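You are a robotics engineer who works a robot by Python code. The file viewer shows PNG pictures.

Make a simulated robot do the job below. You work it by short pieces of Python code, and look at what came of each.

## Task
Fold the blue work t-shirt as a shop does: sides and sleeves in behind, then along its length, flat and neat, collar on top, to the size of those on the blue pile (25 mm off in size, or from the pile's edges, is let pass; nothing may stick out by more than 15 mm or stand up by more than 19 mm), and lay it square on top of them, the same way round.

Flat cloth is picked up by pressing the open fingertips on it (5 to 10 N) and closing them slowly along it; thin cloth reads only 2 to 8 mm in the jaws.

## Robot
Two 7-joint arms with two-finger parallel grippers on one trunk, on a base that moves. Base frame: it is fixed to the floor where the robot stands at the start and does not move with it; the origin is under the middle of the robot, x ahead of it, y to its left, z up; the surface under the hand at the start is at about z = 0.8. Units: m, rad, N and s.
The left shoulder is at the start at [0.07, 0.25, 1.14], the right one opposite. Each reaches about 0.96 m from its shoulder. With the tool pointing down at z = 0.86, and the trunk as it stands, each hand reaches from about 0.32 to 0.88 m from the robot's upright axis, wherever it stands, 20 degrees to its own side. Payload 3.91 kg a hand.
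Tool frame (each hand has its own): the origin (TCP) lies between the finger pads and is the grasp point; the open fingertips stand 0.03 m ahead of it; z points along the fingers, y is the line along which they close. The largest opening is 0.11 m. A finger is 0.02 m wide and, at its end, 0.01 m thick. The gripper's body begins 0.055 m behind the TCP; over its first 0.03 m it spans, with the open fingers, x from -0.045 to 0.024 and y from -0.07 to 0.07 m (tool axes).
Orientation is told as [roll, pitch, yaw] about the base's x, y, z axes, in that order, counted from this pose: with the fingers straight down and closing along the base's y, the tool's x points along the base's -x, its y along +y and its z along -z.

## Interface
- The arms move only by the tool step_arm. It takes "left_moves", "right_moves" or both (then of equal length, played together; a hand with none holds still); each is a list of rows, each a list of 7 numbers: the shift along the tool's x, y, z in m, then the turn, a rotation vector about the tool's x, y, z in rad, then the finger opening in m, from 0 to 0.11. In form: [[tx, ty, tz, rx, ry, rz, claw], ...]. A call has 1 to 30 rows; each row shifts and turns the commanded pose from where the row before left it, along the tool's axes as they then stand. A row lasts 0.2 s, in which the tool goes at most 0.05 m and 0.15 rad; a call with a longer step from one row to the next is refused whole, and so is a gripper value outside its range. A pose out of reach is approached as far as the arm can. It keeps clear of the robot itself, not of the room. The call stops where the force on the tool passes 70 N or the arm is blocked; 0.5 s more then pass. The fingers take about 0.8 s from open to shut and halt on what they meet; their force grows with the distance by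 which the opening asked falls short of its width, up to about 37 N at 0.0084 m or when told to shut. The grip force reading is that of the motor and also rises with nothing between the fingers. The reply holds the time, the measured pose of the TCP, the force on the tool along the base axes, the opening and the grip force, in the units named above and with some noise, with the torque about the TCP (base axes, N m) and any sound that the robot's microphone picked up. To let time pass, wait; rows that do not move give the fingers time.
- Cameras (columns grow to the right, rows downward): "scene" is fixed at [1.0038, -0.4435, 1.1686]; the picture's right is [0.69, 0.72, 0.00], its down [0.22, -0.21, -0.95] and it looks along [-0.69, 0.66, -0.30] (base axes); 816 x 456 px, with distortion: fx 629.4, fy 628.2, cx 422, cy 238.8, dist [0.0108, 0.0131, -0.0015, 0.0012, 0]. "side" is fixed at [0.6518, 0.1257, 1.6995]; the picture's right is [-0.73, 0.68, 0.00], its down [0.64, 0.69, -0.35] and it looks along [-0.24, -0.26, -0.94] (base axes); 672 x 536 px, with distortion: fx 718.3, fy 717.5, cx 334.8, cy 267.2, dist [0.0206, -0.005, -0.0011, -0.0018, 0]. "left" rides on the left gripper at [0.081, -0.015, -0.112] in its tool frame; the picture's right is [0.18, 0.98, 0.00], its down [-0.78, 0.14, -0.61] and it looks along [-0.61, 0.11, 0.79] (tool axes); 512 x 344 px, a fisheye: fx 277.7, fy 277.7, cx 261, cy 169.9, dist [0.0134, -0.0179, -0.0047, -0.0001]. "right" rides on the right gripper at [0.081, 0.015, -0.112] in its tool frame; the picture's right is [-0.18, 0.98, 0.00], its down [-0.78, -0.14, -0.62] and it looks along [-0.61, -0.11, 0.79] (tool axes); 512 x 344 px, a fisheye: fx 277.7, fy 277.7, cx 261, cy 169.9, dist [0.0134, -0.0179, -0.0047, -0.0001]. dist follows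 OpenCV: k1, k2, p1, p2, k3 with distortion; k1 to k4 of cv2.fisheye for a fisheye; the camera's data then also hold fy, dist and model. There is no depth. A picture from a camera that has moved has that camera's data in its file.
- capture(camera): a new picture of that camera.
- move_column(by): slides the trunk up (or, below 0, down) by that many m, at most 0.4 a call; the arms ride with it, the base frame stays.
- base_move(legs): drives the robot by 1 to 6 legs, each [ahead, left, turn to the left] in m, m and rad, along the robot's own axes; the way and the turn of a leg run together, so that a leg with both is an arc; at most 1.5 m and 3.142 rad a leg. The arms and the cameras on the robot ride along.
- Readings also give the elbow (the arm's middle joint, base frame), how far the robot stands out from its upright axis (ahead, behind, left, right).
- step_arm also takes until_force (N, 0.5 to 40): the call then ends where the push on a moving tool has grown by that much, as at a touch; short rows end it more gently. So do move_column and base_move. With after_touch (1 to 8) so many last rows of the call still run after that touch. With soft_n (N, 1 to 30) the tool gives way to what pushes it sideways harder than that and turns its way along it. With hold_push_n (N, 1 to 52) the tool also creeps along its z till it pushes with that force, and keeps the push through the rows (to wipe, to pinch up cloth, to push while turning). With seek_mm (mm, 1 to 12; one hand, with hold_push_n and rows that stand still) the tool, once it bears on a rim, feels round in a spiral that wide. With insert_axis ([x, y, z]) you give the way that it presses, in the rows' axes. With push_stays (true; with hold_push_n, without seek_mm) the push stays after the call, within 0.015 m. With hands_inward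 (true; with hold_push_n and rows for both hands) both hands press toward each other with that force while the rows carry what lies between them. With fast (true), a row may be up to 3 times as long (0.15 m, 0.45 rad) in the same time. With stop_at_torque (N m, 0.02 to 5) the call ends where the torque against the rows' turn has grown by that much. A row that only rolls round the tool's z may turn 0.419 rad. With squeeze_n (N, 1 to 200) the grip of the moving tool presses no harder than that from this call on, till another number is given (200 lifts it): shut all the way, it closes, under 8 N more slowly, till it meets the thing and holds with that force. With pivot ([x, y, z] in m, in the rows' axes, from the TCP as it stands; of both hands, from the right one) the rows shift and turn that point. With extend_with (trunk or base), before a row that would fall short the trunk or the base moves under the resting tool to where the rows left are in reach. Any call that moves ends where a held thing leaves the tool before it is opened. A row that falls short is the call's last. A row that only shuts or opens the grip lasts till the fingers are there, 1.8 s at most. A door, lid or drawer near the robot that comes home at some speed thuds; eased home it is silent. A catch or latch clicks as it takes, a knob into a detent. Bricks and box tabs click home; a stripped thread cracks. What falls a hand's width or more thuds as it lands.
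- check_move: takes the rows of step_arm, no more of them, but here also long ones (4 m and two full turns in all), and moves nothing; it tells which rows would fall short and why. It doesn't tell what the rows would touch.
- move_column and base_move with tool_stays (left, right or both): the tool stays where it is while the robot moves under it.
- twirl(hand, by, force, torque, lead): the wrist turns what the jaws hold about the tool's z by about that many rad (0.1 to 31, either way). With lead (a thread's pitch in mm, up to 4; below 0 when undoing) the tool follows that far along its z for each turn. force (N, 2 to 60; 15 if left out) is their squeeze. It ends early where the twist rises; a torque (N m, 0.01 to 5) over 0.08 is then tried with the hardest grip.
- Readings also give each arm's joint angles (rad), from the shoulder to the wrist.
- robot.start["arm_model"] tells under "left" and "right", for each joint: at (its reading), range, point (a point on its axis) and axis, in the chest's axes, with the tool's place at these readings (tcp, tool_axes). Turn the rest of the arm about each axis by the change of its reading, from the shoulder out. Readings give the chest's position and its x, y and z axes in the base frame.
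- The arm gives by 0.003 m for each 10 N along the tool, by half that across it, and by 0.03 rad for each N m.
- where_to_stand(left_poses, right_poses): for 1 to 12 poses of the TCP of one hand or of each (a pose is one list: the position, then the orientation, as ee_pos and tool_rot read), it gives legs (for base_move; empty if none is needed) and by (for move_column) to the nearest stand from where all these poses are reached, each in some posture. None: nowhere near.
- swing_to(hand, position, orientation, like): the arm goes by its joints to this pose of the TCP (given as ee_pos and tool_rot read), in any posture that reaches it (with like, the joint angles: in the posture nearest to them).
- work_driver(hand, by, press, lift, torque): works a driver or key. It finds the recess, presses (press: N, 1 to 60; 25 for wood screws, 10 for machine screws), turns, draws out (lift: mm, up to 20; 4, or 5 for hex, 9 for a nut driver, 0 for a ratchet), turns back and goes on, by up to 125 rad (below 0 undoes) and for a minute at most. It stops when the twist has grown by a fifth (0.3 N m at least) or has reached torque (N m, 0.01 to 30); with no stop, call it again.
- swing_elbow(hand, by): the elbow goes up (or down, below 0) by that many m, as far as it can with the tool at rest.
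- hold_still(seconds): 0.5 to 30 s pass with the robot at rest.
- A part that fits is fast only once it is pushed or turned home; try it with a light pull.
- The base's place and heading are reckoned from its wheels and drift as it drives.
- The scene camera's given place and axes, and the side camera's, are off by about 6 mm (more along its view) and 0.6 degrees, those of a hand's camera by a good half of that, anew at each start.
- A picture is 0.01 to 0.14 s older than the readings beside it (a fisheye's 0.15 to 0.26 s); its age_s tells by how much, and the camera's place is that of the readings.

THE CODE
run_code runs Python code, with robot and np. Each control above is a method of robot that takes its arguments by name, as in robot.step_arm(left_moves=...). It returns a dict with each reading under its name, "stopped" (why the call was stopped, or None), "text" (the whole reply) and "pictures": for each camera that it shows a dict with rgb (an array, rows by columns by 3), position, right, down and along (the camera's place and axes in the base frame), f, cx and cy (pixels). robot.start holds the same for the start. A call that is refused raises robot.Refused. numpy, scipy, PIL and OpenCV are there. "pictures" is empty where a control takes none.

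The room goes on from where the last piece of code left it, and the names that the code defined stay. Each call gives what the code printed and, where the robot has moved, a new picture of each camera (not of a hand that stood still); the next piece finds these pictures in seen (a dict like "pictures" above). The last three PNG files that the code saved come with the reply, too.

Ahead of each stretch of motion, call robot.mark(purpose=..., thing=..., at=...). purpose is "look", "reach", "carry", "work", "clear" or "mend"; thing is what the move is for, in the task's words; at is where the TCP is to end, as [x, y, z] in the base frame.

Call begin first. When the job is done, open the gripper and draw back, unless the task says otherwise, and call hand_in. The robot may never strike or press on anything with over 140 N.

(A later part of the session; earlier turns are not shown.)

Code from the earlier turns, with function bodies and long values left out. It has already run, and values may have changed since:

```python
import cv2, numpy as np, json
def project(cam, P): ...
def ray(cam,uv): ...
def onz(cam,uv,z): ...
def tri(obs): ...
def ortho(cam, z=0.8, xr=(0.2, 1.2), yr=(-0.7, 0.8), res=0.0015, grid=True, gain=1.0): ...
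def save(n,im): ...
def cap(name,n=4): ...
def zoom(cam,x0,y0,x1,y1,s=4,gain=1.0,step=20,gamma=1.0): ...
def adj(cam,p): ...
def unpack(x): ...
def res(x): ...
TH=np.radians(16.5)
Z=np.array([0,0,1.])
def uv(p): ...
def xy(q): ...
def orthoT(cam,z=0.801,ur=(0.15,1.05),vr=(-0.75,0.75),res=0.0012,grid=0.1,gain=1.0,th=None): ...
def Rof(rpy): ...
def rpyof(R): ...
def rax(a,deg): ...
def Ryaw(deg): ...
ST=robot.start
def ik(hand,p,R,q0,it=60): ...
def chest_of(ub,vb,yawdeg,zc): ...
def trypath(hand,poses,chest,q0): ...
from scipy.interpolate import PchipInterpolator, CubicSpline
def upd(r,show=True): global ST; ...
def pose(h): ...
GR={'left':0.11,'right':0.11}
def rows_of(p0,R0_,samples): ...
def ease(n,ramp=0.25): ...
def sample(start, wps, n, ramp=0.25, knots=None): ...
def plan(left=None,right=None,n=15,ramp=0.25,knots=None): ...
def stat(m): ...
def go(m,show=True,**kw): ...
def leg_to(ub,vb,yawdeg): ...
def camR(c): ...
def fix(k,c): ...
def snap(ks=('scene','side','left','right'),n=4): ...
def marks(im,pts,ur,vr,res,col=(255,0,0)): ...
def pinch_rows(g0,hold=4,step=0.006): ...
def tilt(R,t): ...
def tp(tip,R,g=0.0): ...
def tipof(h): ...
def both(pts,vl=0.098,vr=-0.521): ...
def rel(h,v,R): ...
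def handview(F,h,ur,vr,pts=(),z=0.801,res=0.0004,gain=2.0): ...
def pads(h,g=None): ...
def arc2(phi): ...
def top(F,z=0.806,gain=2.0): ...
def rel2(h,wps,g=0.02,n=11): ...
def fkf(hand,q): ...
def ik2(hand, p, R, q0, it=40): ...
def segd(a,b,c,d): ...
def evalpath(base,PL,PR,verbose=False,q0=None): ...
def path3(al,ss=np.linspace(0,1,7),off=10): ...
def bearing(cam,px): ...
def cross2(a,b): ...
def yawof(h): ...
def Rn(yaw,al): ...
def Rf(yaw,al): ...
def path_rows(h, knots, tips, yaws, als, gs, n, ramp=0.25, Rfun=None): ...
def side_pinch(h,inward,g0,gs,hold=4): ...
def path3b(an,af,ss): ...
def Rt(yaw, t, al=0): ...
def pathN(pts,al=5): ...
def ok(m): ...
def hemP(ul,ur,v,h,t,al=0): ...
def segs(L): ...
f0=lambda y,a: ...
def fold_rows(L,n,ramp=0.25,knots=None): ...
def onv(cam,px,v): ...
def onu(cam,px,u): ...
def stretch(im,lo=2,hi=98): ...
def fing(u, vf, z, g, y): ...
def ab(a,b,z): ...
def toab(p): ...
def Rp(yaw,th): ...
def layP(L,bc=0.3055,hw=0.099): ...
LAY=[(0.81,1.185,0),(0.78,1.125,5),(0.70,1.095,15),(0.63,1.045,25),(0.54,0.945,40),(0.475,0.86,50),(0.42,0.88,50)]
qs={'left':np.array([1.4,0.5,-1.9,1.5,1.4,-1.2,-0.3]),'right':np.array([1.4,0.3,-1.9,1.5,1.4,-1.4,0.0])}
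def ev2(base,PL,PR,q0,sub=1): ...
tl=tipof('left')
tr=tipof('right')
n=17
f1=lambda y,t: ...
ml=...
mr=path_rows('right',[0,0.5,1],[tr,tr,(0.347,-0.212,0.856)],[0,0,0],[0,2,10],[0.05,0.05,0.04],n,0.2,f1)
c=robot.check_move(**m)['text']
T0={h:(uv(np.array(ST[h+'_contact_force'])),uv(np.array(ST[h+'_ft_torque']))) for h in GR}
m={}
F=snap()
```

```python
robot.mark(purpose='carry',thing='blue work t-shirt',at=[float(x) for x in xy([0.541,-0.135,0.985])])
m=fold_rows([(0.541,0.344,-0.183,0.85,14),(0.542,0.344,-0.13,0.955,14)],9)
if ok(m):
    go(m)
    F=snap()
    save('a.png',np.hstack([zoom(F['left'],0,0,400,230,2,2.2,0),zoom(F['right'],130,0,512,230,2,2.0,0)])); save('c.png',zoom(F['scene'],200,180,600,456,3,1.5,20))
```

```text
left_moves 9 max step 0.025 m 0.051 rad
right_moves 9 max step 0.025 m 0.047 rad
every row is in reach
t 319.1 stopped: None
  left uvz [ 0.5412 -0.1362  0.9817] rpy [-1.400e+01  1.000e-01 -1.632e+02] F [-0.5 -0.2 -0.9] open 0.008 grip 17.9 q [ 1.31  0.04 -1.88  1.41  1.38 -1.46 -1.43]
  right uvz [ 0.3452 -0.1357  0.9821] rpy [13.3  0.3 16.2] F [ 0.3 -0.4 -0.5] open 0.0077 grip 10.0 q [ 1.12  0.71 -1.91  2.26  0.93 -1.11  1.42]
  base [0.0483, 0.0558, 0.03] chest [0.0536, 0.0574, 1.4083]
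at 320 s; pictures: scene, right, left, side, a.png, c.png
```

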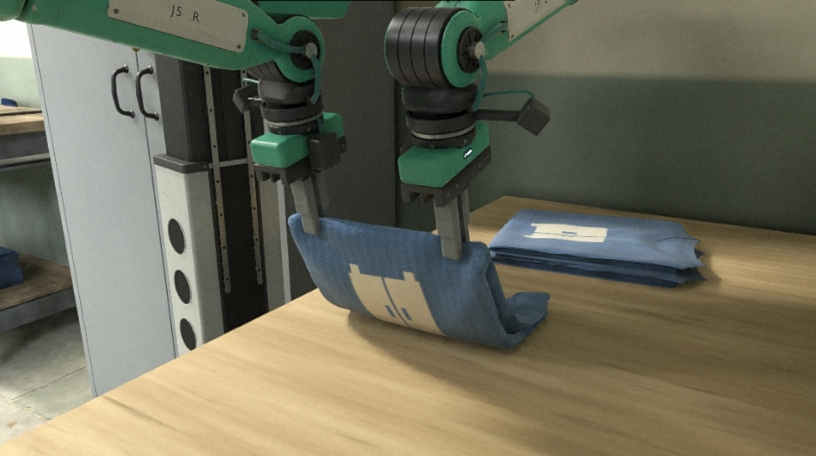

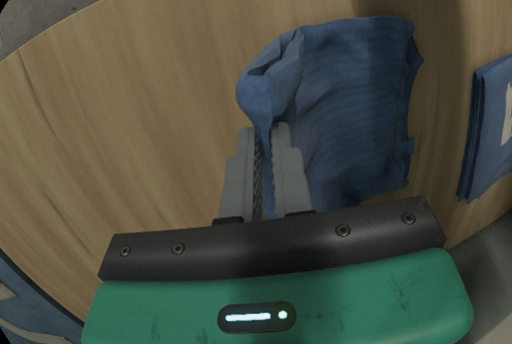

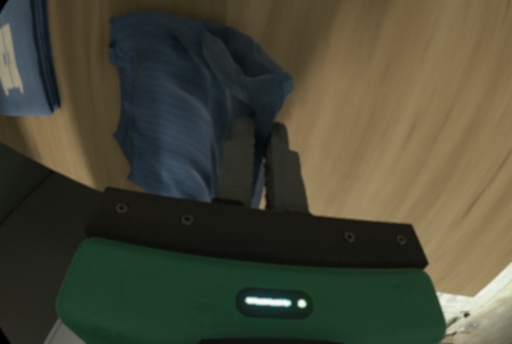

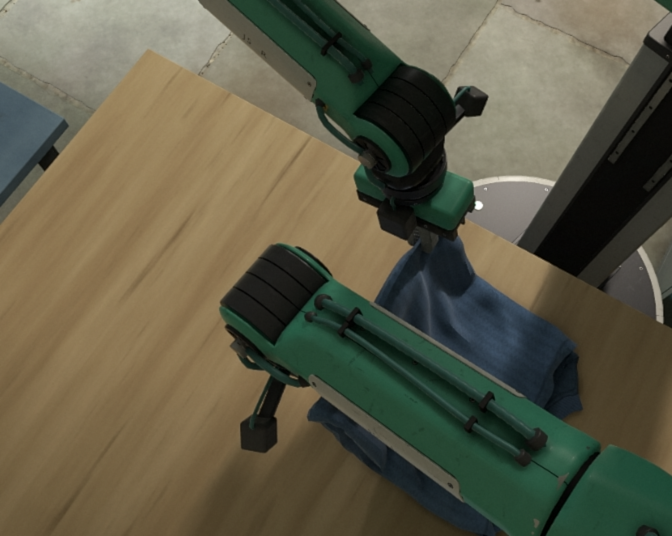

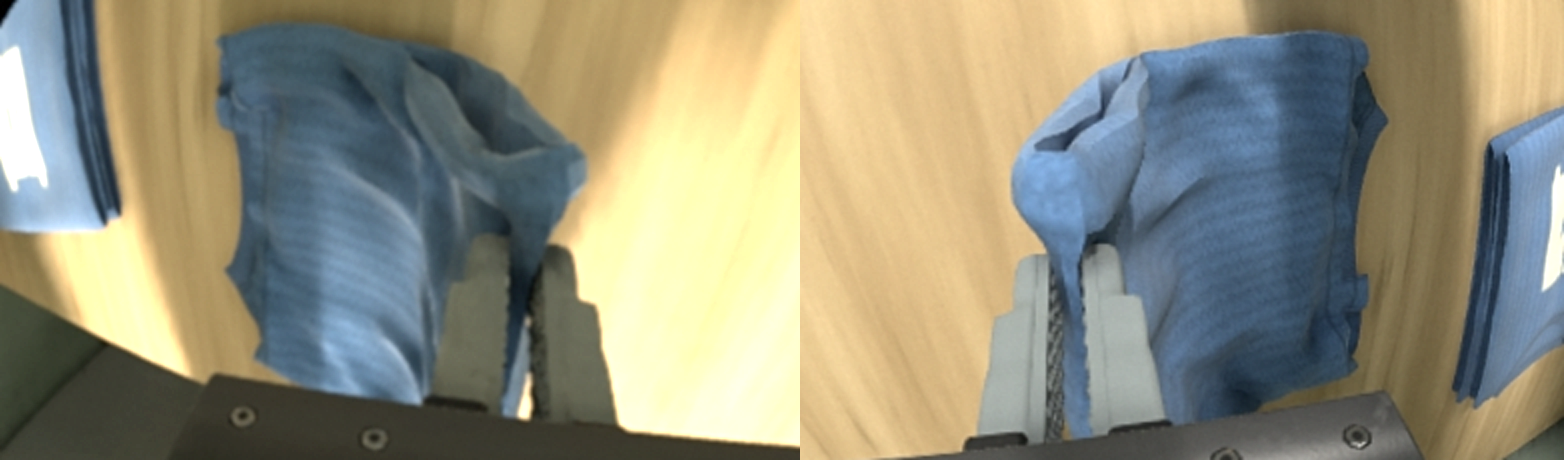

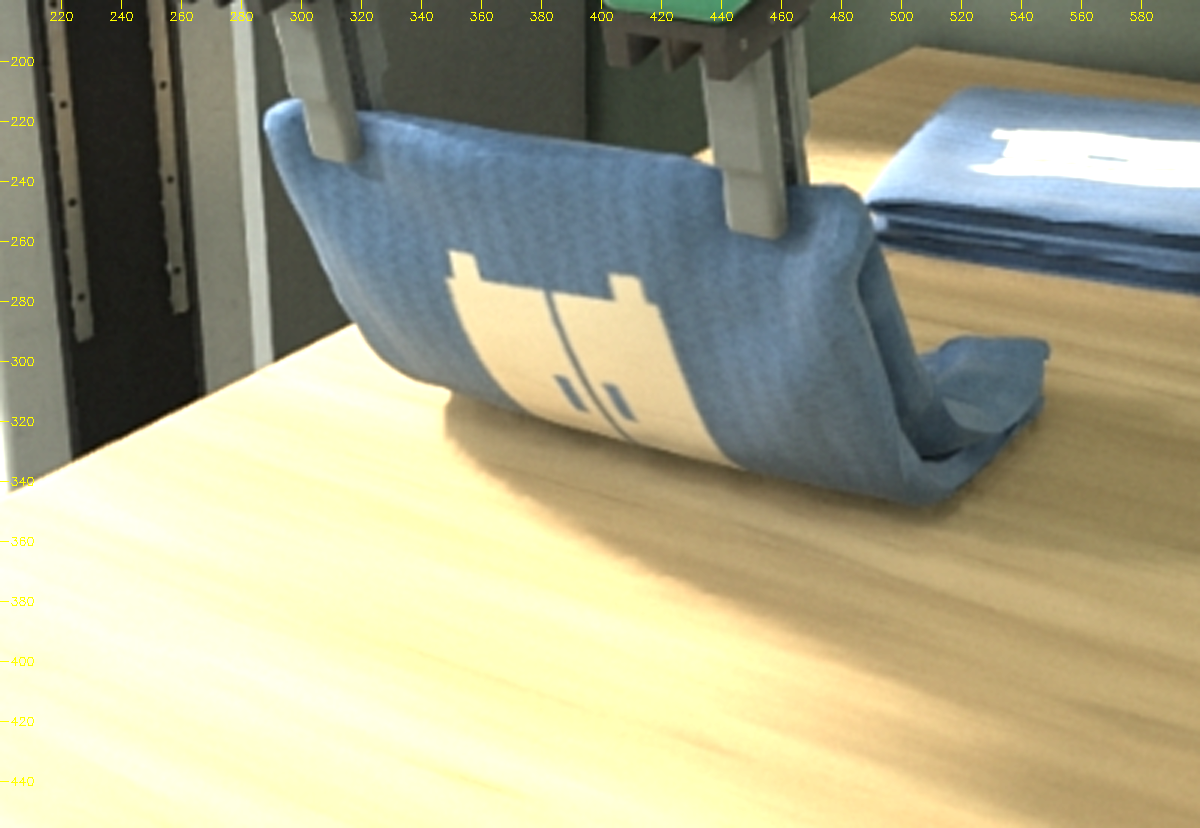

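```python
HW=0.0985
def pk(mu,mv,z,psi,t,g=0.0):
    d=HW*np.array([np.cos(np.radians(psi)),np.sin(np.radians(psi)),0]); c=np.array([mu,mv,z]); Rz=rax(Z,psi)
    return tp(c+d,Rz@Rt(-180,t),g),tp(c-d,Rz@Rt(0,t),g)
def pk_now():
    l,r=tipof('left'),tipof('right'); c=(l+r)/2; d=l-r; psi=np.degrees(np.arctan2(d[1],d[0]))
    zt=uv((pose('left')[1][:,2]+pose('right')[1][:,2])/2); e=np.array([-np.sin(np.radians(psi)),np.cos(np.radians(psi)),0])
    return np.array([c[0],c[1],c[2],psi,np.degrees(np.arctan2(zt@e,-zt[2]))])
def pk_rows(W,n,ramp=0.25,knots=None):
    X=np.array([pk_now()]+[list(w) for w in W],float)
    if knots is None:
        d=np.diff(X,axis=0); knots=np.r_[0,np.cumsum(np.sqrt((d[:,:3]**2).sum(1)+(0.002*d[:,3])**2+(0.001*d[:,4])**2))]
    f=PchipInterpolator(np.array(knots)/knots[-1],X); S=[pk(*x) for x in f(np.clip(ease(n,ramp),0,1))]
    return {h+'_moves':rows_of(*pose(h),[s[i] for s in S]) for i,h in enumerate(('left','right'))}
def elb(): print('elbows',{h:uv(np.array(ST[h+'_elbow'])).round(3) for h in GR},'stands out',ST['stands out'])
print(pk_now(),np.linalg.norm(tipof('left')-tipof('right')))
robot.mark(purpose='carry',thing='blue work t-shirt',at=[float(x) for x in xy([0.57,0.09,1.215])])
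m=pk_rows([(0.446,-0.05,1.075,0,8),(0.458,0.02,1.16,4,2),(0.48,0.05,1.185,25,0)],17)
if ok(m):
    go(m); elb()
    F=snap()
    save('a.png',np.hstack([zoom(F['left'],0,0,400,230,2,2.2,0),zoom(F['right'],130,0,512,230,2,2.0,0)])); save('c.png',zoom(F['scene'],300,0,680,330,3,1.5,20))
```

```text
[ 0.44313577 -0.12889692  0.95274639 -0.04294118 13.63721421] 0.1961611197736575
left_moves 17 max step 0.028 m 0.121 rad
right_moves 17 max step 0.027 m 0.121 rad
every row is in reach
t 324.5 stopped: None
  left uvz [0.5684 0.0909 1.2147] rpy [-1.000e-01  0.000e+00 -1.387e+02] F [-0.5 -0.  -0.4] open 0.008 grip 17.4 q [ 1.63  0.82 -1.65  2.13  1.59 -1.52 -1.13]
  right uvz [0.3894 0.0069 1.2149] rpy [ 0.3 -0.1 41.4] F [ 0.7 -0.  -0.7] open 0.0075 grip 9.8 q [ 1.51  0.16 -1.53  2.19  1.54 -1.62  1.34]
  base [0.0484, 0.0558, 0.03] chest [0.0538, 0.0599, 1.4087]
elbows {'left': array([0.544, 0.461, 1.425]), 'right': array([ 0.44 , -0.36 ,  1.386])} stands out [0.55, 0.29, 0.6, 0.36]
at 326 s; pictures: scene, right, left, side, a.png, c.png
```

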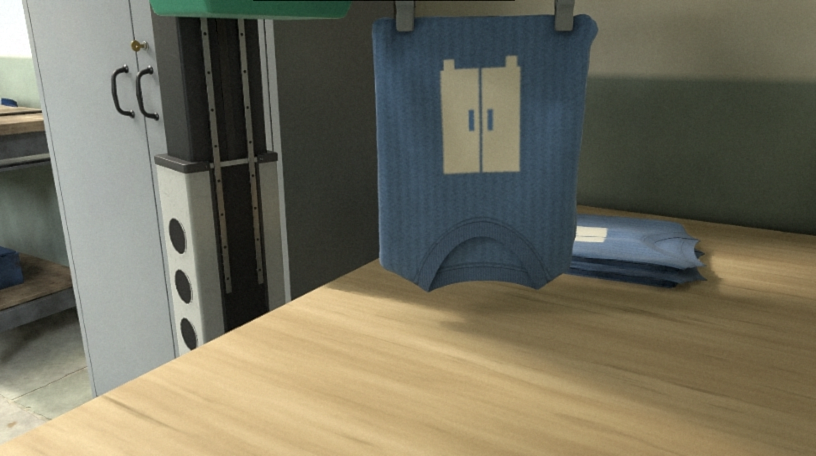

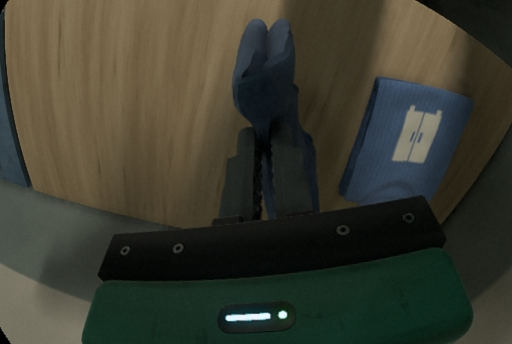

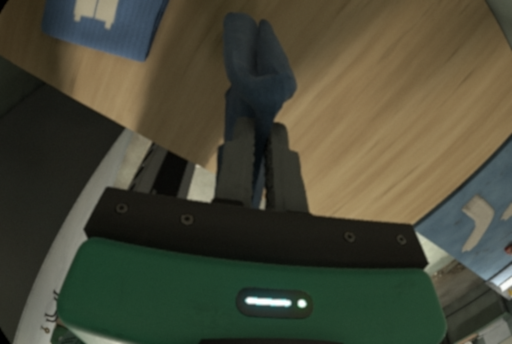

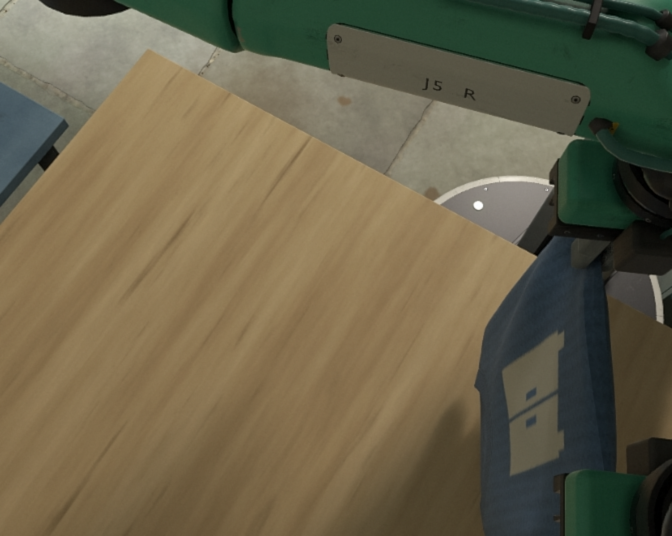

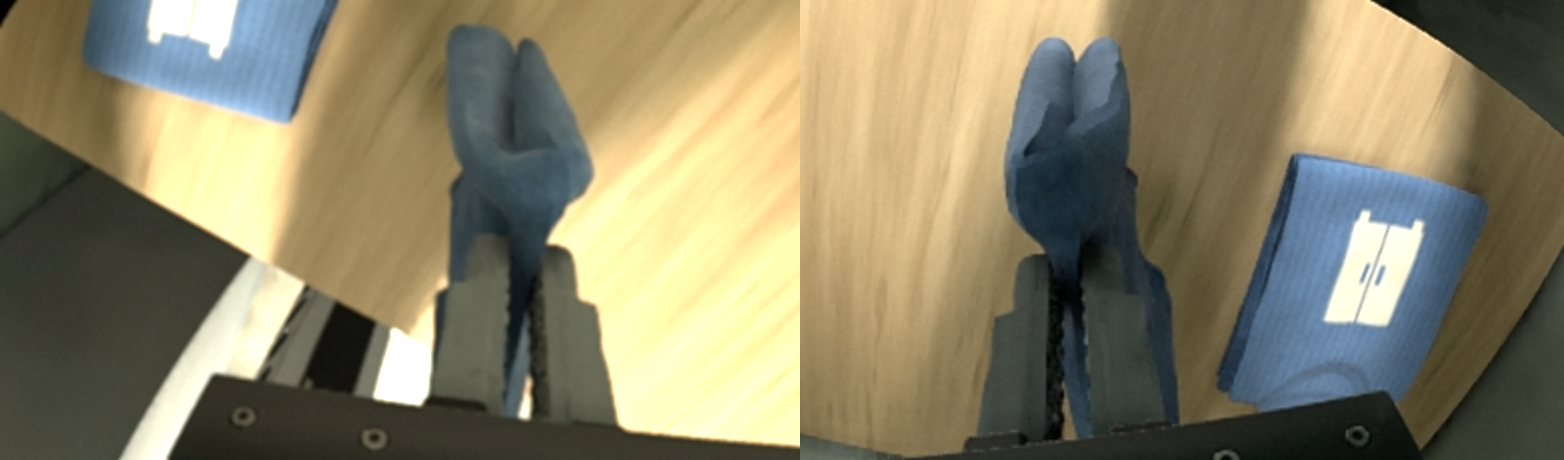

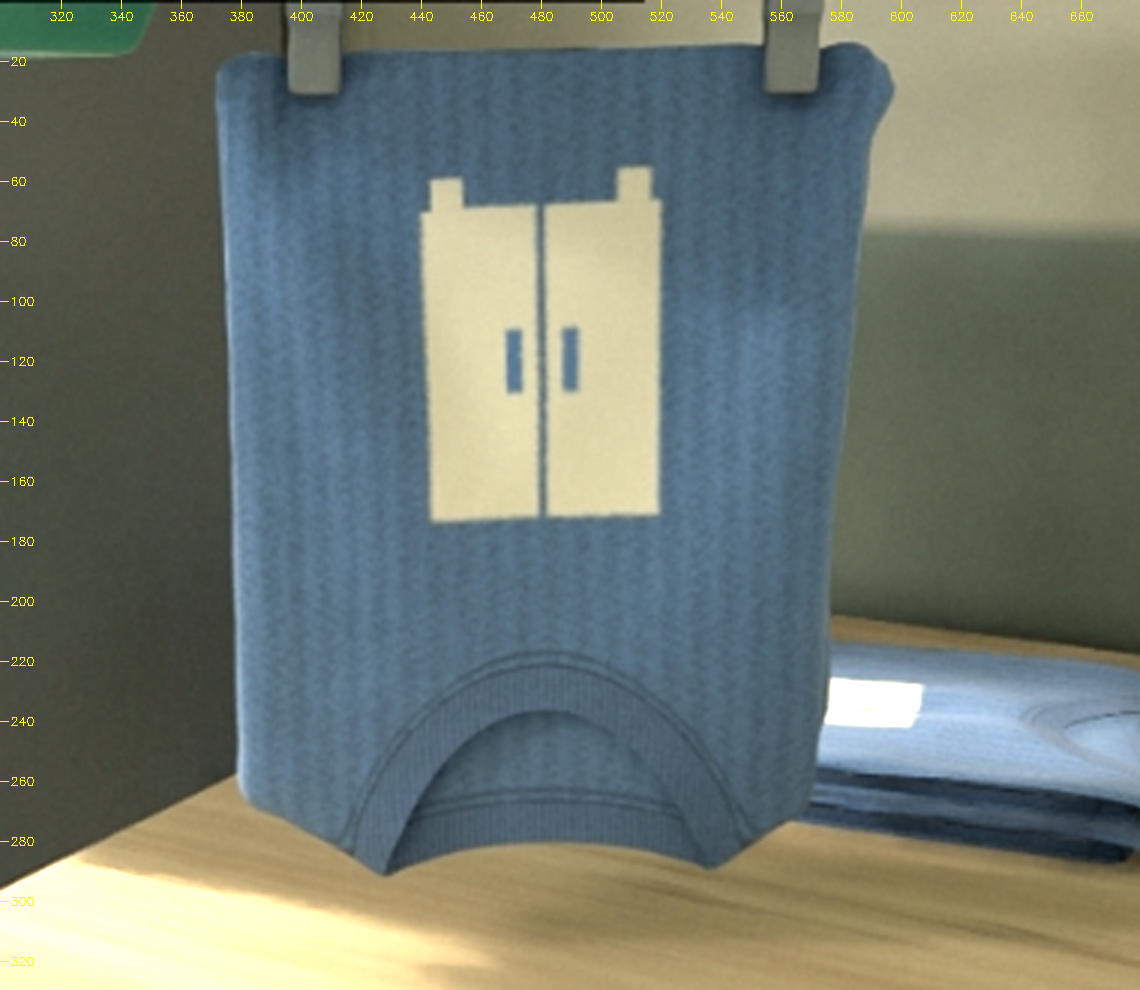

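```python
s=pk_now(); print(s)
ex=np.array([np.cos(np.radians(s[3])),np.sin(np.radians(s[3])),0]); ey=np.array([-ex[1],ex[0],0])
def onplane(cam,px,p0,n):
    a=uv(np.ravel(onz(cam,px,0.80))); c=uv(np.array(cam['position'],float)); d=a-c
    return c+d*((p0-c)@n)/(d@n)
def ray_uv(cam,px):
    r=ray(cam,np.array([px],float)); return r
pts={'tipR':(404.5,31),'tipL':(563.5,30.5),'top':(480,15.5),'cornR':(372,28),'cornL':(597,28),'midR':(376,150),'midL':(580,150),'shR':(379,264),'shL':(569,267),'neckR':(428,291),'neckL':(536,289),'neckC':(482,280),'printTop':(481,172),'printBot':(480,68)}
c=uv(np.array(F['scene']['position'],float))
for k,px in pts.items():
    d=uv(np.ravel(ray(F['scene'],np.array([px],float))))
    p0=s[:3]-0.014*ey; P=c+d*((p0-c)@ey)/(d@ey); print(k,'across %.3f down %.3f'%((P-s[:3])@ex,s[2]-P[2]))
save('a.png',orthoT(F['right'],z=0.832,ur=(0.38,0.86),vr=(0.1,0.52),res=0.0006,grid=0.02,gain=1.8,th=TH+np.radians(10)))
```

```text
[ 0.47889186  0.04900399  1.18480025 25.11233373  0.20034626]
tipR across -0.095 down 0.002
tipL across 0.101 down 0.002
top across -0.001 down -0.016
cornR across -0.136 down -0.001
cornL across 0.141 down -0.001
midR across -0.134 down 0.153
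midL across 0.133 down 0.148
shR across -0.132 down 0.314
shL across 0.130 down 0.309
neckR across -0.063 down 0.352
neckL across 0.088 down 0.343
neckC across 0.013 down 0.333
printTop across 0.006 down 0.180
printBot across 0.001 down 0.047
at 326 s; pictures: a.png
```

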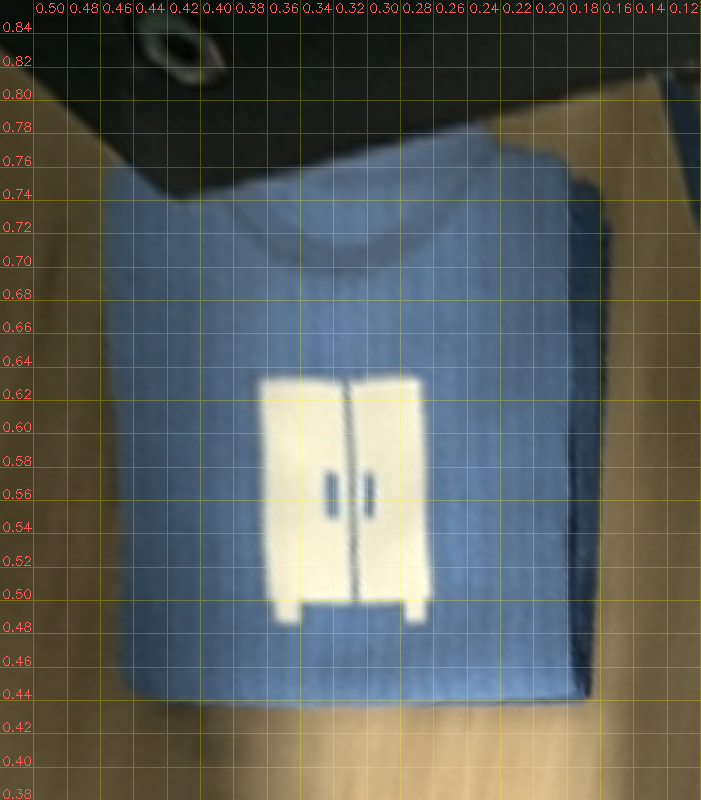

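```python
leg=leg_to(0.11,0.02,25); print(leg)
robot.mark(purpose='carry',thing='blue work t-shirt',at=[float(x) for x in xy([0.47,0.385,1.215])])
r=upd(robot.base_move(legs=[leg])); elb(); print(pk_now())
F=snap()
save('a.png',np.hstack([orthoT(F[h],z=0.832,ur=(0.38,0.86),vr=(0.1,0.52),res=0.0006,grid=0.02,gain=1.8,th=TH+np.radians(10)) for h in ('left','right')]))
```

```text
[0.04672889656648479, -0.02441688939001784, 0.6943116395776467]
t 327.9 stopped: None
  left uvz [0.4642 0.3865 1.2154] rpy [  0.    0.  -98.4] F [-0.3 -0.9 -0.4] open 0.0077 grip 17.2 q [ 1.63  0.82 -1.65  2.13  1.59 -1.52 -1.13]
  right uvz [0.3818 0.2068 1.215 ] rpy [ 0.3 -0.1 81.7] F [ 0.1  0.3 -0.8] open 0.0075 grip 8.7 q [ 1.51  0.16 -1.53  2.19  1.54 -1.62  1.34]
  base [0.0992, 0.054, 0.733] chest [0.102, 0.0576, 1.4085]
elbows {'left': array([0.207, 0.653, 1.426]), 'right': array([ 0.658, -0.04 ,  1.387])} stands out [0.55, 0.29, 0.6, 0.36]
[ 0.42295963  0.29668088  1.18520022 65.34285972  0.14310009]
at 330 s; pictures: scene, right, left, side, a.png
```

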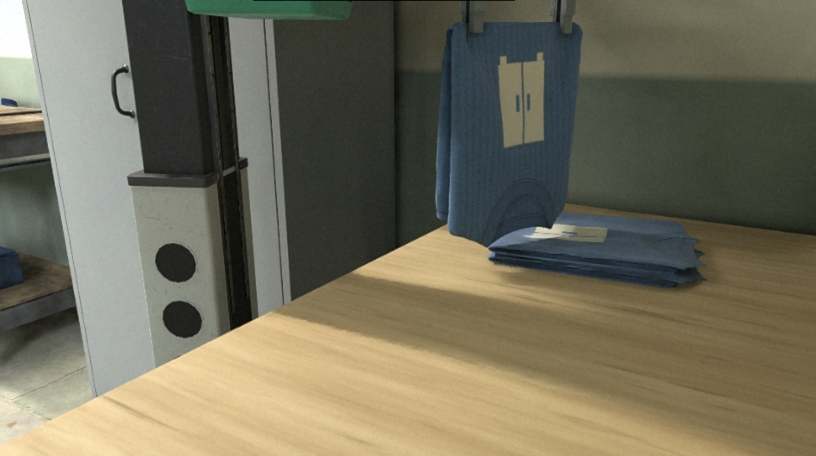

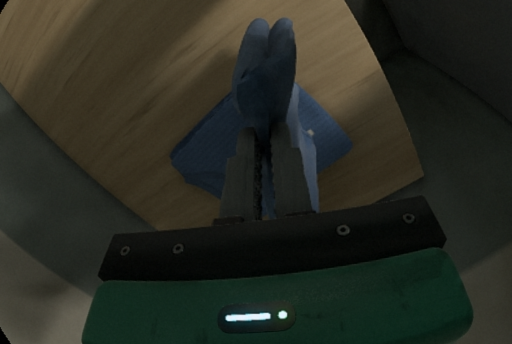

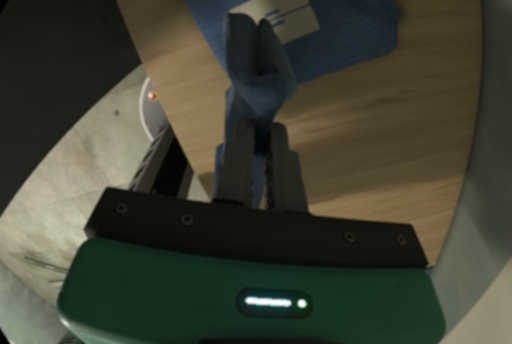

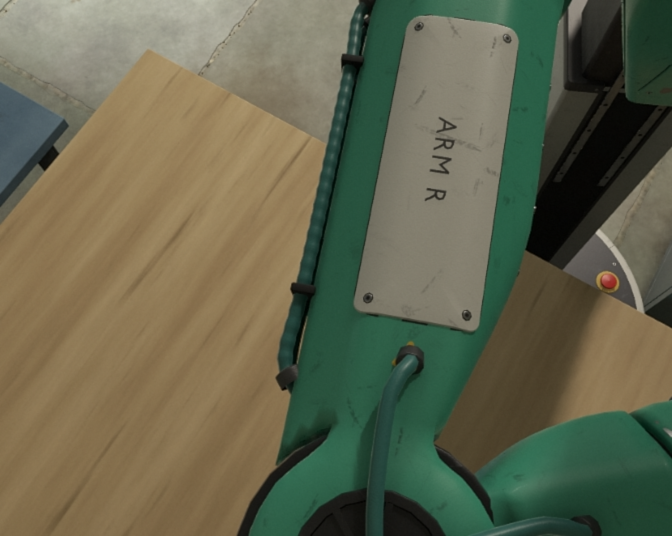

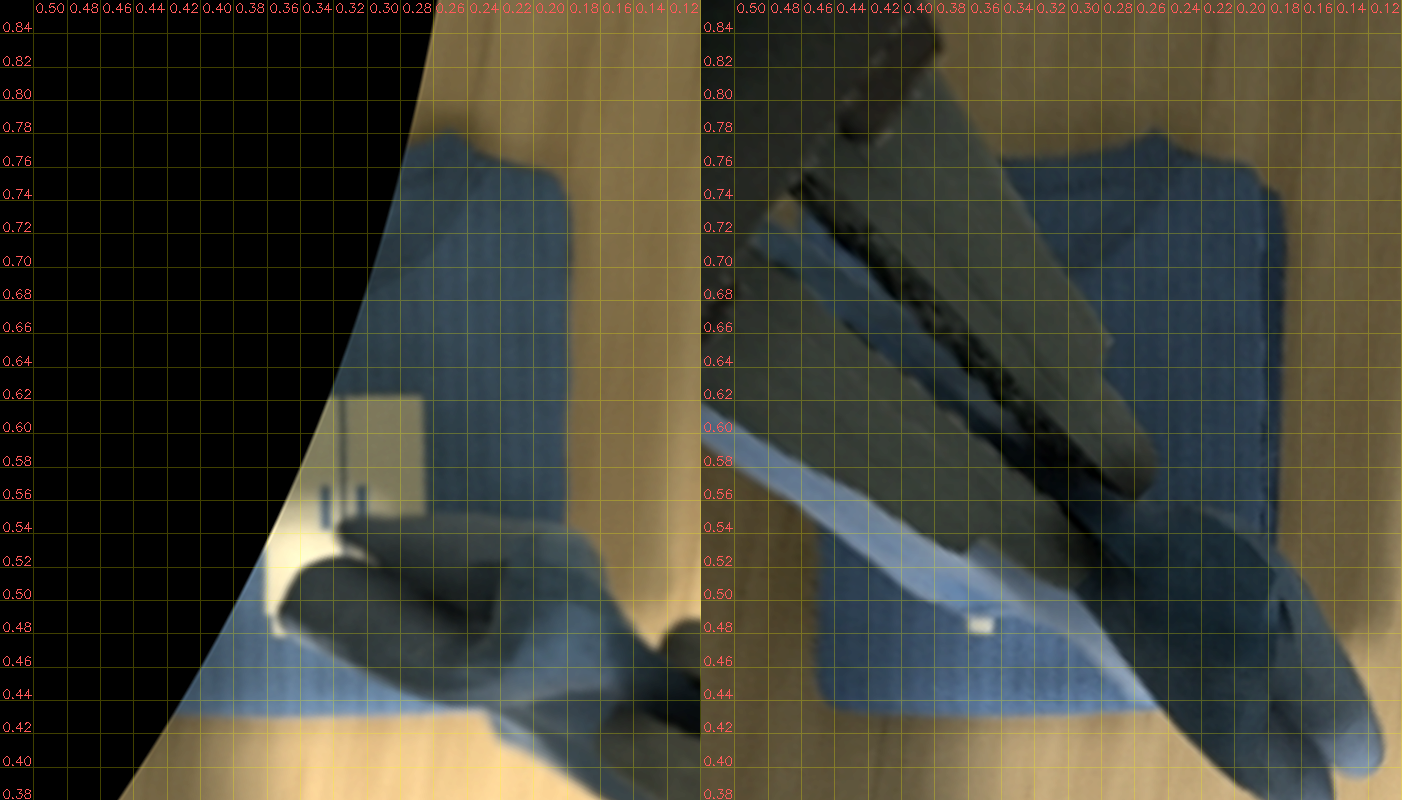

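```python
BC=0.313
def lp(a,z,t,b=None,psi=100):
    q=ab(a,BC if b is None else b,z); return (q[0],q[1],z,psi,-t)
robot.mark(purpose='carry',thing='blue work t-shirt',at=[float(x) for x in xy(ab(0.80,BC+HW,1.22))])
m=pk_rows([(0.58,0.385,1.198,88,0),lp(0.80,1.19,0)],16,0.35)
q2={h:np.array(ST[h+'_joint angles']) for h in GR}
W=[(0.5,0.34,1.195,77,0),(0.58,0.385,1.198,88,0),lp(0.80,1.19,0),lp(0.775,1.135,6),lp(0.69,1.10,16),lp(0.615,1.045,24),lp(0.52,0.945,36),lp(0.447,0.858,45),lp(0.40,0.90,45)]
P=[pk(*w) for w in W]; b0=uv(np.array(list(ST['robot x, y, heading'][:2])+[0])); st=(b0[0],b0[1],np.degrees(ST['robot x, y, heading'][2])-16.5,1.41); print(st)
print(evalpath(st,[p[0] for p in P],[p[1] for p in P],True,q2))
if ok(m):
    go(m); elb()
    F=snap()
    save('a.png',np.hstack([orthoT(F[h],z=0.832,ur=(0.38,0.86),vr=(0.1,0.52),res=0.0006,grid=0.02,gain=1.8,th=TH+np.radians(10)) for h in ('left','right')]))
    save('c.png',zoom(F['scene'],470,0,816,330,3,1.5,20))
```

```text
(np.float64(0.11045174631293657), np.float64(0.023601943488253296), np.float64(25.49780638308934), 1.41)
l [0.522 0.436 1.225] e 0.000 [ 1.63  0.78 -1.65  1.88  1.61 -1.53 -1.14] elb [0.22 0.65 1.43]
r [0.478 0.244 1.225] e 0.000 [ 1.53  0.24 -1.52  1.96  1.55 -1.62  0.81] elb [ 0.67 -0.08  1.4 ]
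l [0.583 0.483 1.228] e 0.000 [ 1.63  0.7  -1.65  1.62  1.62 -1.54 -1.14] elb [0.24 0.63 1.43]
r [0.577 0.287 1.228] e 0.000 [ 1.54  0.24 -1.52  1.66  1.55 -1.62  0.33] elb [ 0.66 -0.07  1.4 ]
l [0.716 0.544 1.22 ] e 0.000 [ 1.6   0.39 -1.64  0.93  1.63 -1.54 -1.3 ] elb [0.35 0.56 1.42]
r [0.751 0.35  1.22 ] e 0.000 [ 1.55  0.05 -1.53  0.93  1.53 -1.59 -0.42] elb [ 0.64 -0.    1.4 ]
l [0.689 0.539 1.165] e 0.000 [ 1.53  0.52 -1.67  1.18  1.55 -1.36 -1.17] elb [0.31 0.6  1.4 ]
r [0.723 0.345 1.165] e 0.000 [ 1.49  0.11 -1.6   1.13  1.42 -1.48 -0.26] elb [ 0.65 -0.02  1.38]
l [0.6   0.524 1.129] e 0.000 [ 1.49  0.79 -1.72  1.66  1.33 -1.15 -0.91] elb [0.21 0.65 1.39]
r [0.634 0.33  1.129] e 0.000 [ 1.48  0.15 -1.71  1.51  1.21 -1.44  0.11] elb [ 0.65 -0.04  1.37]
l [0.522 0.51  1.072] e 0.000 [ 1.38  0.97 -1.79  1.93  1.   -0.97 -0.68] elb [0.14 0.67 1.36]
r [0.556 0.316 1.072] e 0.000 [ 1.42  0.08 -1.85  1.68  0.99 -1.46  0.42] elb [ 0.64 -0.02  1.35]
l [0.423 0.492 0.969] e 0.000 [ 1.04  1.12 -1.83  2.07  0.25 -0.77 -0.26] elb [0.06 0.66 1.31]
r [0.457 0.298 0.969] e 0.000 [ 1.25 -0.11 -2.08  1.69  0.68 -1.59  0.77] elb [0.59 0.04 1.28]
l [0.348 0.479 0.879] e 0.000 [ 0.64  1.13 -1.75  1.96 -0.46 -0.71  0.19] elb [0.01 0.64 1.26]
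r [0.382 0.285 0.879] e 0.000 [ 1.02 -0.29 -2.29  1.5   0.51 -1.68  0.94] elb [0.51 0.08 1.2 ]
l [0.302 0.471 0.921] e 0.000 [ 0.61  1.26 -1.76  2.13 -0.51 -0.75  0.19] elb [-0.03  0.65  1.29]
r [0.336 0.277 0.921] e 0.000 [ 1.03 -0.33 -2.25  1.62  0.55 -1.83  0.98] elb [0.5  0.09 1.21]
(np.float64(0.0003518464973538121), np.float64(0.1969253772939078), np.float64(0.10688178735294329), {'left': array([-1.14, -1.3 ,  0.19]), 'right': array([ 0.81, -0.42,  0.98])})
left_moves 16 max step 0.029 m 0.072 rad
right_moves 16 max step 0.038 m 0.072 rad
every row is in reach
t 334.2 stopped: None
  left uvz [0.7165 0.5451 1.2198] rpy [  0.1  -0.2 -63.7] F [-0.  -0.8 -0.7] open 0.0077 grip 16.3 q [ 1.62  0.42 -1.65  1.    1.64 -1.54 -1.27]
  right uvz [0.7508 0.3512 1.2197] rpy [-1.000e-01  2.000e-01  1.166e+02] F [ 0.2  0.1 -0.5] open 0.0075 grip 8.9 q [ 1.56  0.08 -1.52  0.99  1.53 -1.61 -0.39]
  base [0.0993, 0.054, 0.732] chest [0.1038, 0.0595, 1.4039]
elbows {'left': array([0.341, 0.57 , 1.421]), 'right': array([ 0.647, -0.01 ,  1.401])} stands out [0.83, 0.29, 0.47, 0.34]
at 335 s; pictures: scene, right, left, side, a.png, c.png
```

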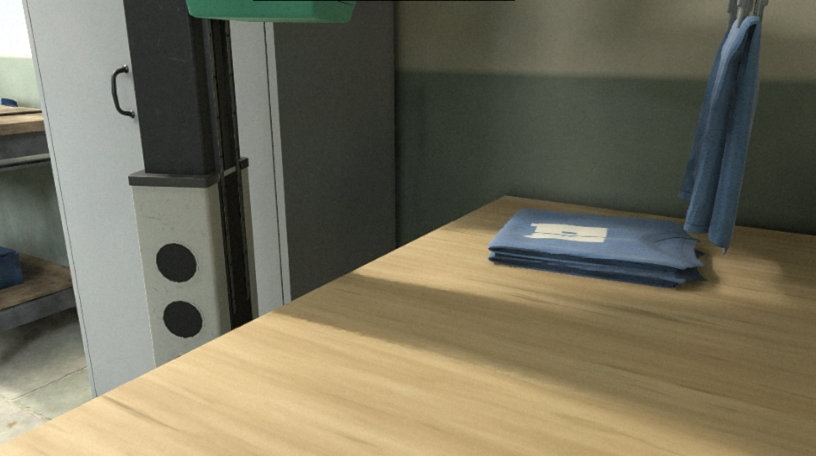

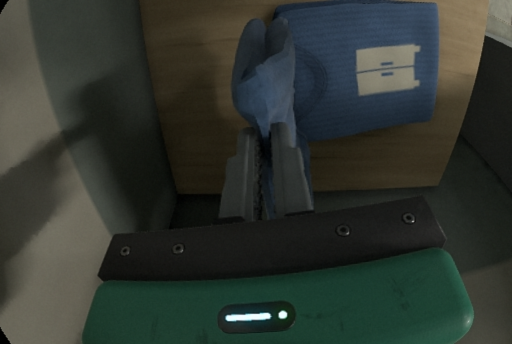

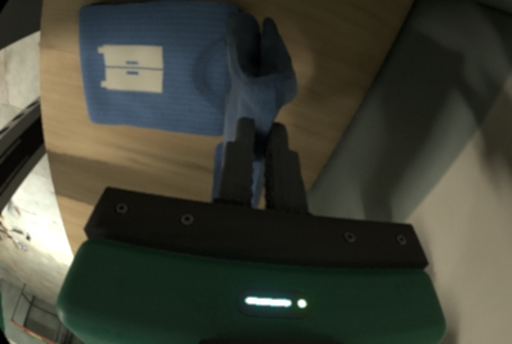

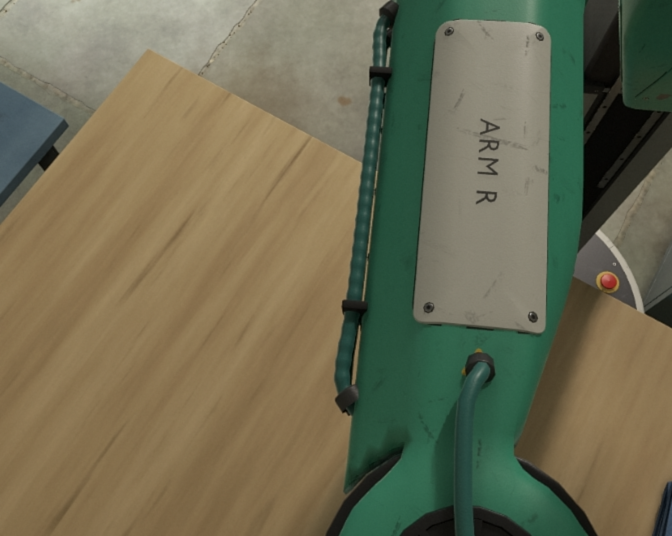

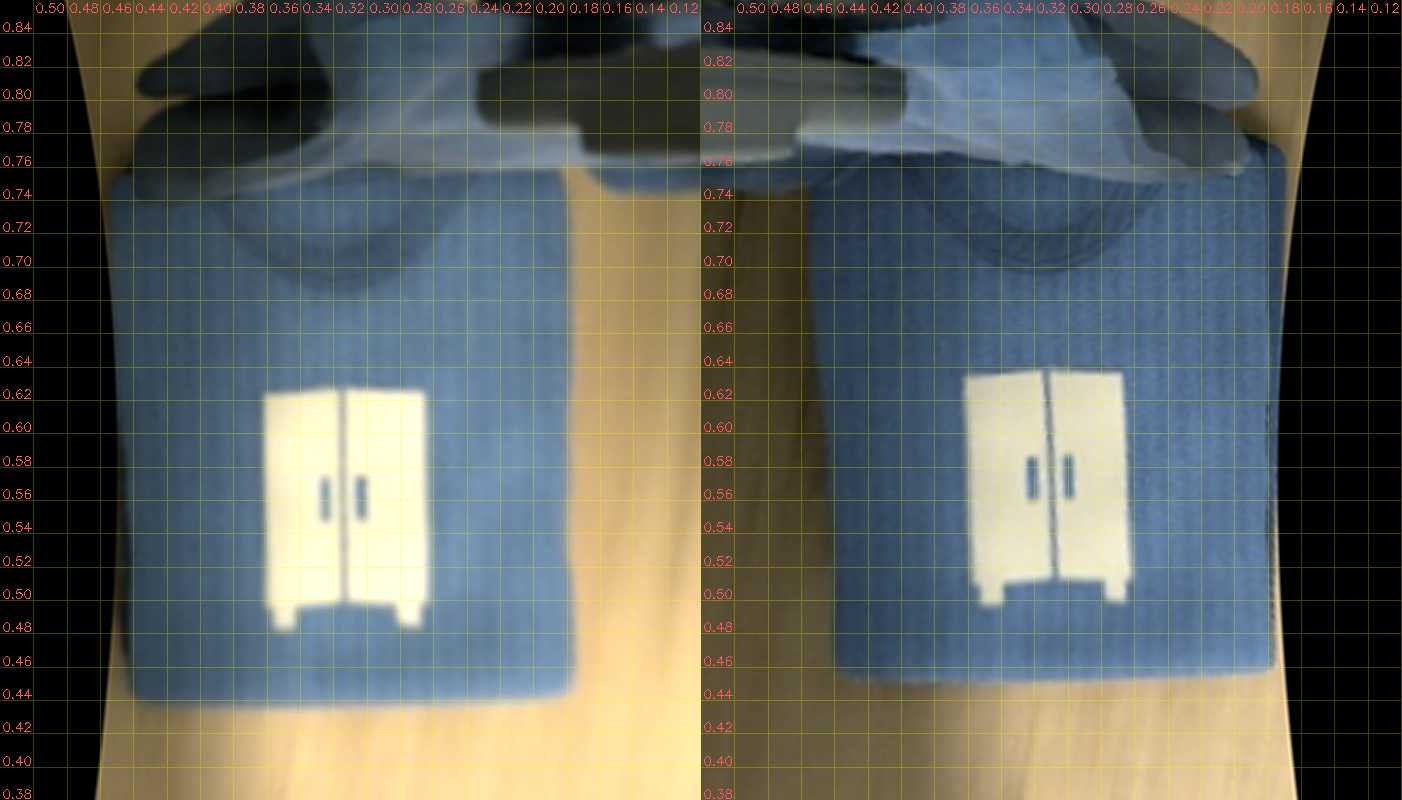

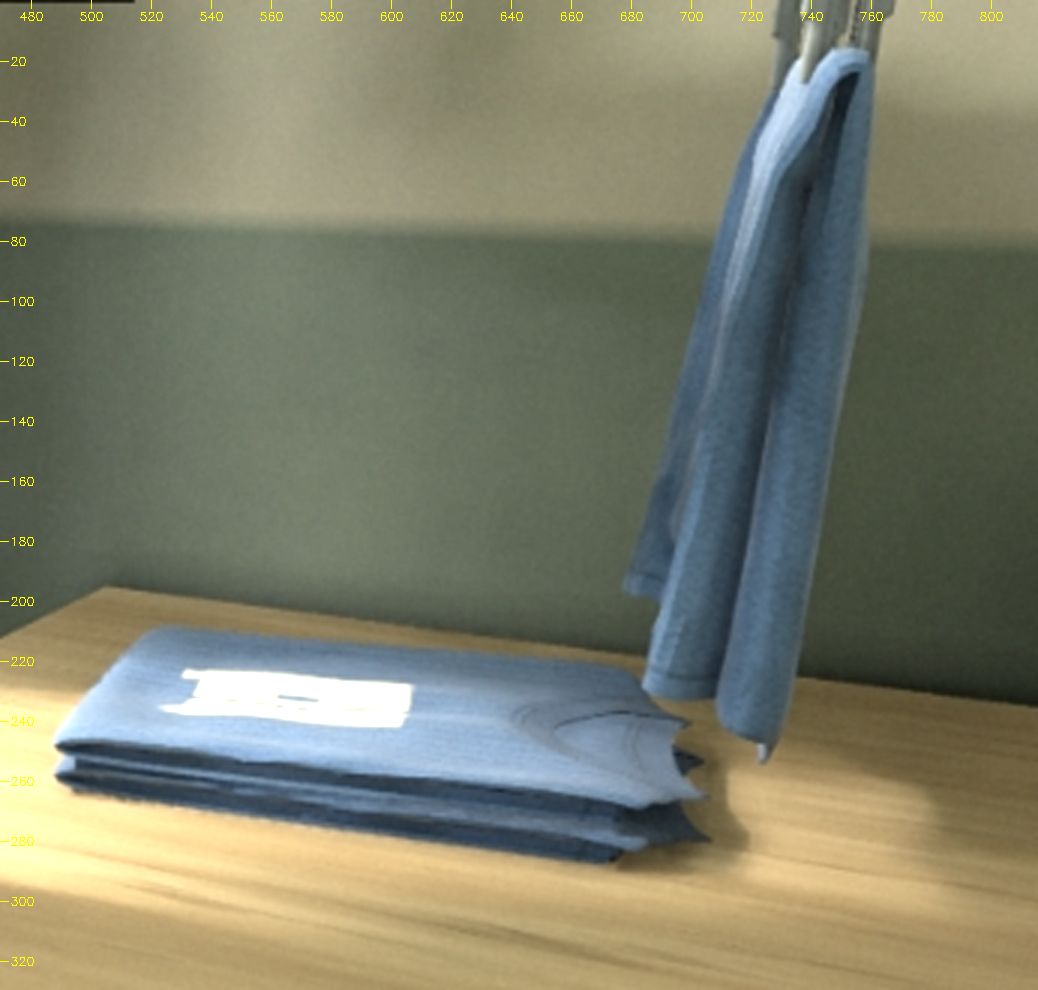

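```python
BC=0.312
robot.mark(purpose='carry',thing='blue work t-shirt (lay it on the blue pile)',at=[float(x) for x in xy(ab(0.60,BC+HW,1.07))])
W=[lp(0.806,1.16,0),lp(0.80,1.139,2),lp(0.765,1.126,7),lp(0.72,1.113,13),lp(0.68,1.093,18),lp(0.615,1.042,25)]
m=pk_rows(W,18,0.2)
if ok(m):
    go(m); elb()
    F=snap()
    save('a.png',np.hstack([orthoT(F[h],z=0.835,ur=(0.38,0.86),vr=(0.1,0.52),res=0.0006,grid=0.02,gain=1.8,th=TH+np.radians(10)) for h in ('left','right')]))
    save('c.png',zoom(F['scene'],470,80,790,310,4,1.5,20))
```

```text
left_moves 18 max step 0.021 m 0.044 rad
right_moves 18 max step 0.021 m 0.044 rad
every row is in reach
t 338.7 stopped: None
  left uvz [0.5211 0.509  1.0697] rpy [ 24.6   0.3 -63.3] F [-0.1 -0.6 -0.5] open 0.0075 grip 16.1 q [ 1.37  0.99 -1.76  1.98  0.96 -1.   -0.66]
  right uvz [0.5557 0.3152 1.0695] rpy [-2.500e+01 -1.000e-01  1.165e+02] F [ 0.1  0.3 -0.4] open 0.0073 grip 8.3 q [ 1.41  0.09 -1.82  1.72  0.96 -1.51  0.44]
  base [0.0992, 0.054, 0.732] chest [0.1021, 0.059, 1.4038]
elbows {'left': array([0.134, 0.67 , 1.353]), 'right': array([ 0.644, -0.019,  1.334])} stands out [0.61, 0.29, 0.65, 0.33]
at 339 s; pictures: scene, right, left, side, a.png, c.png
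```

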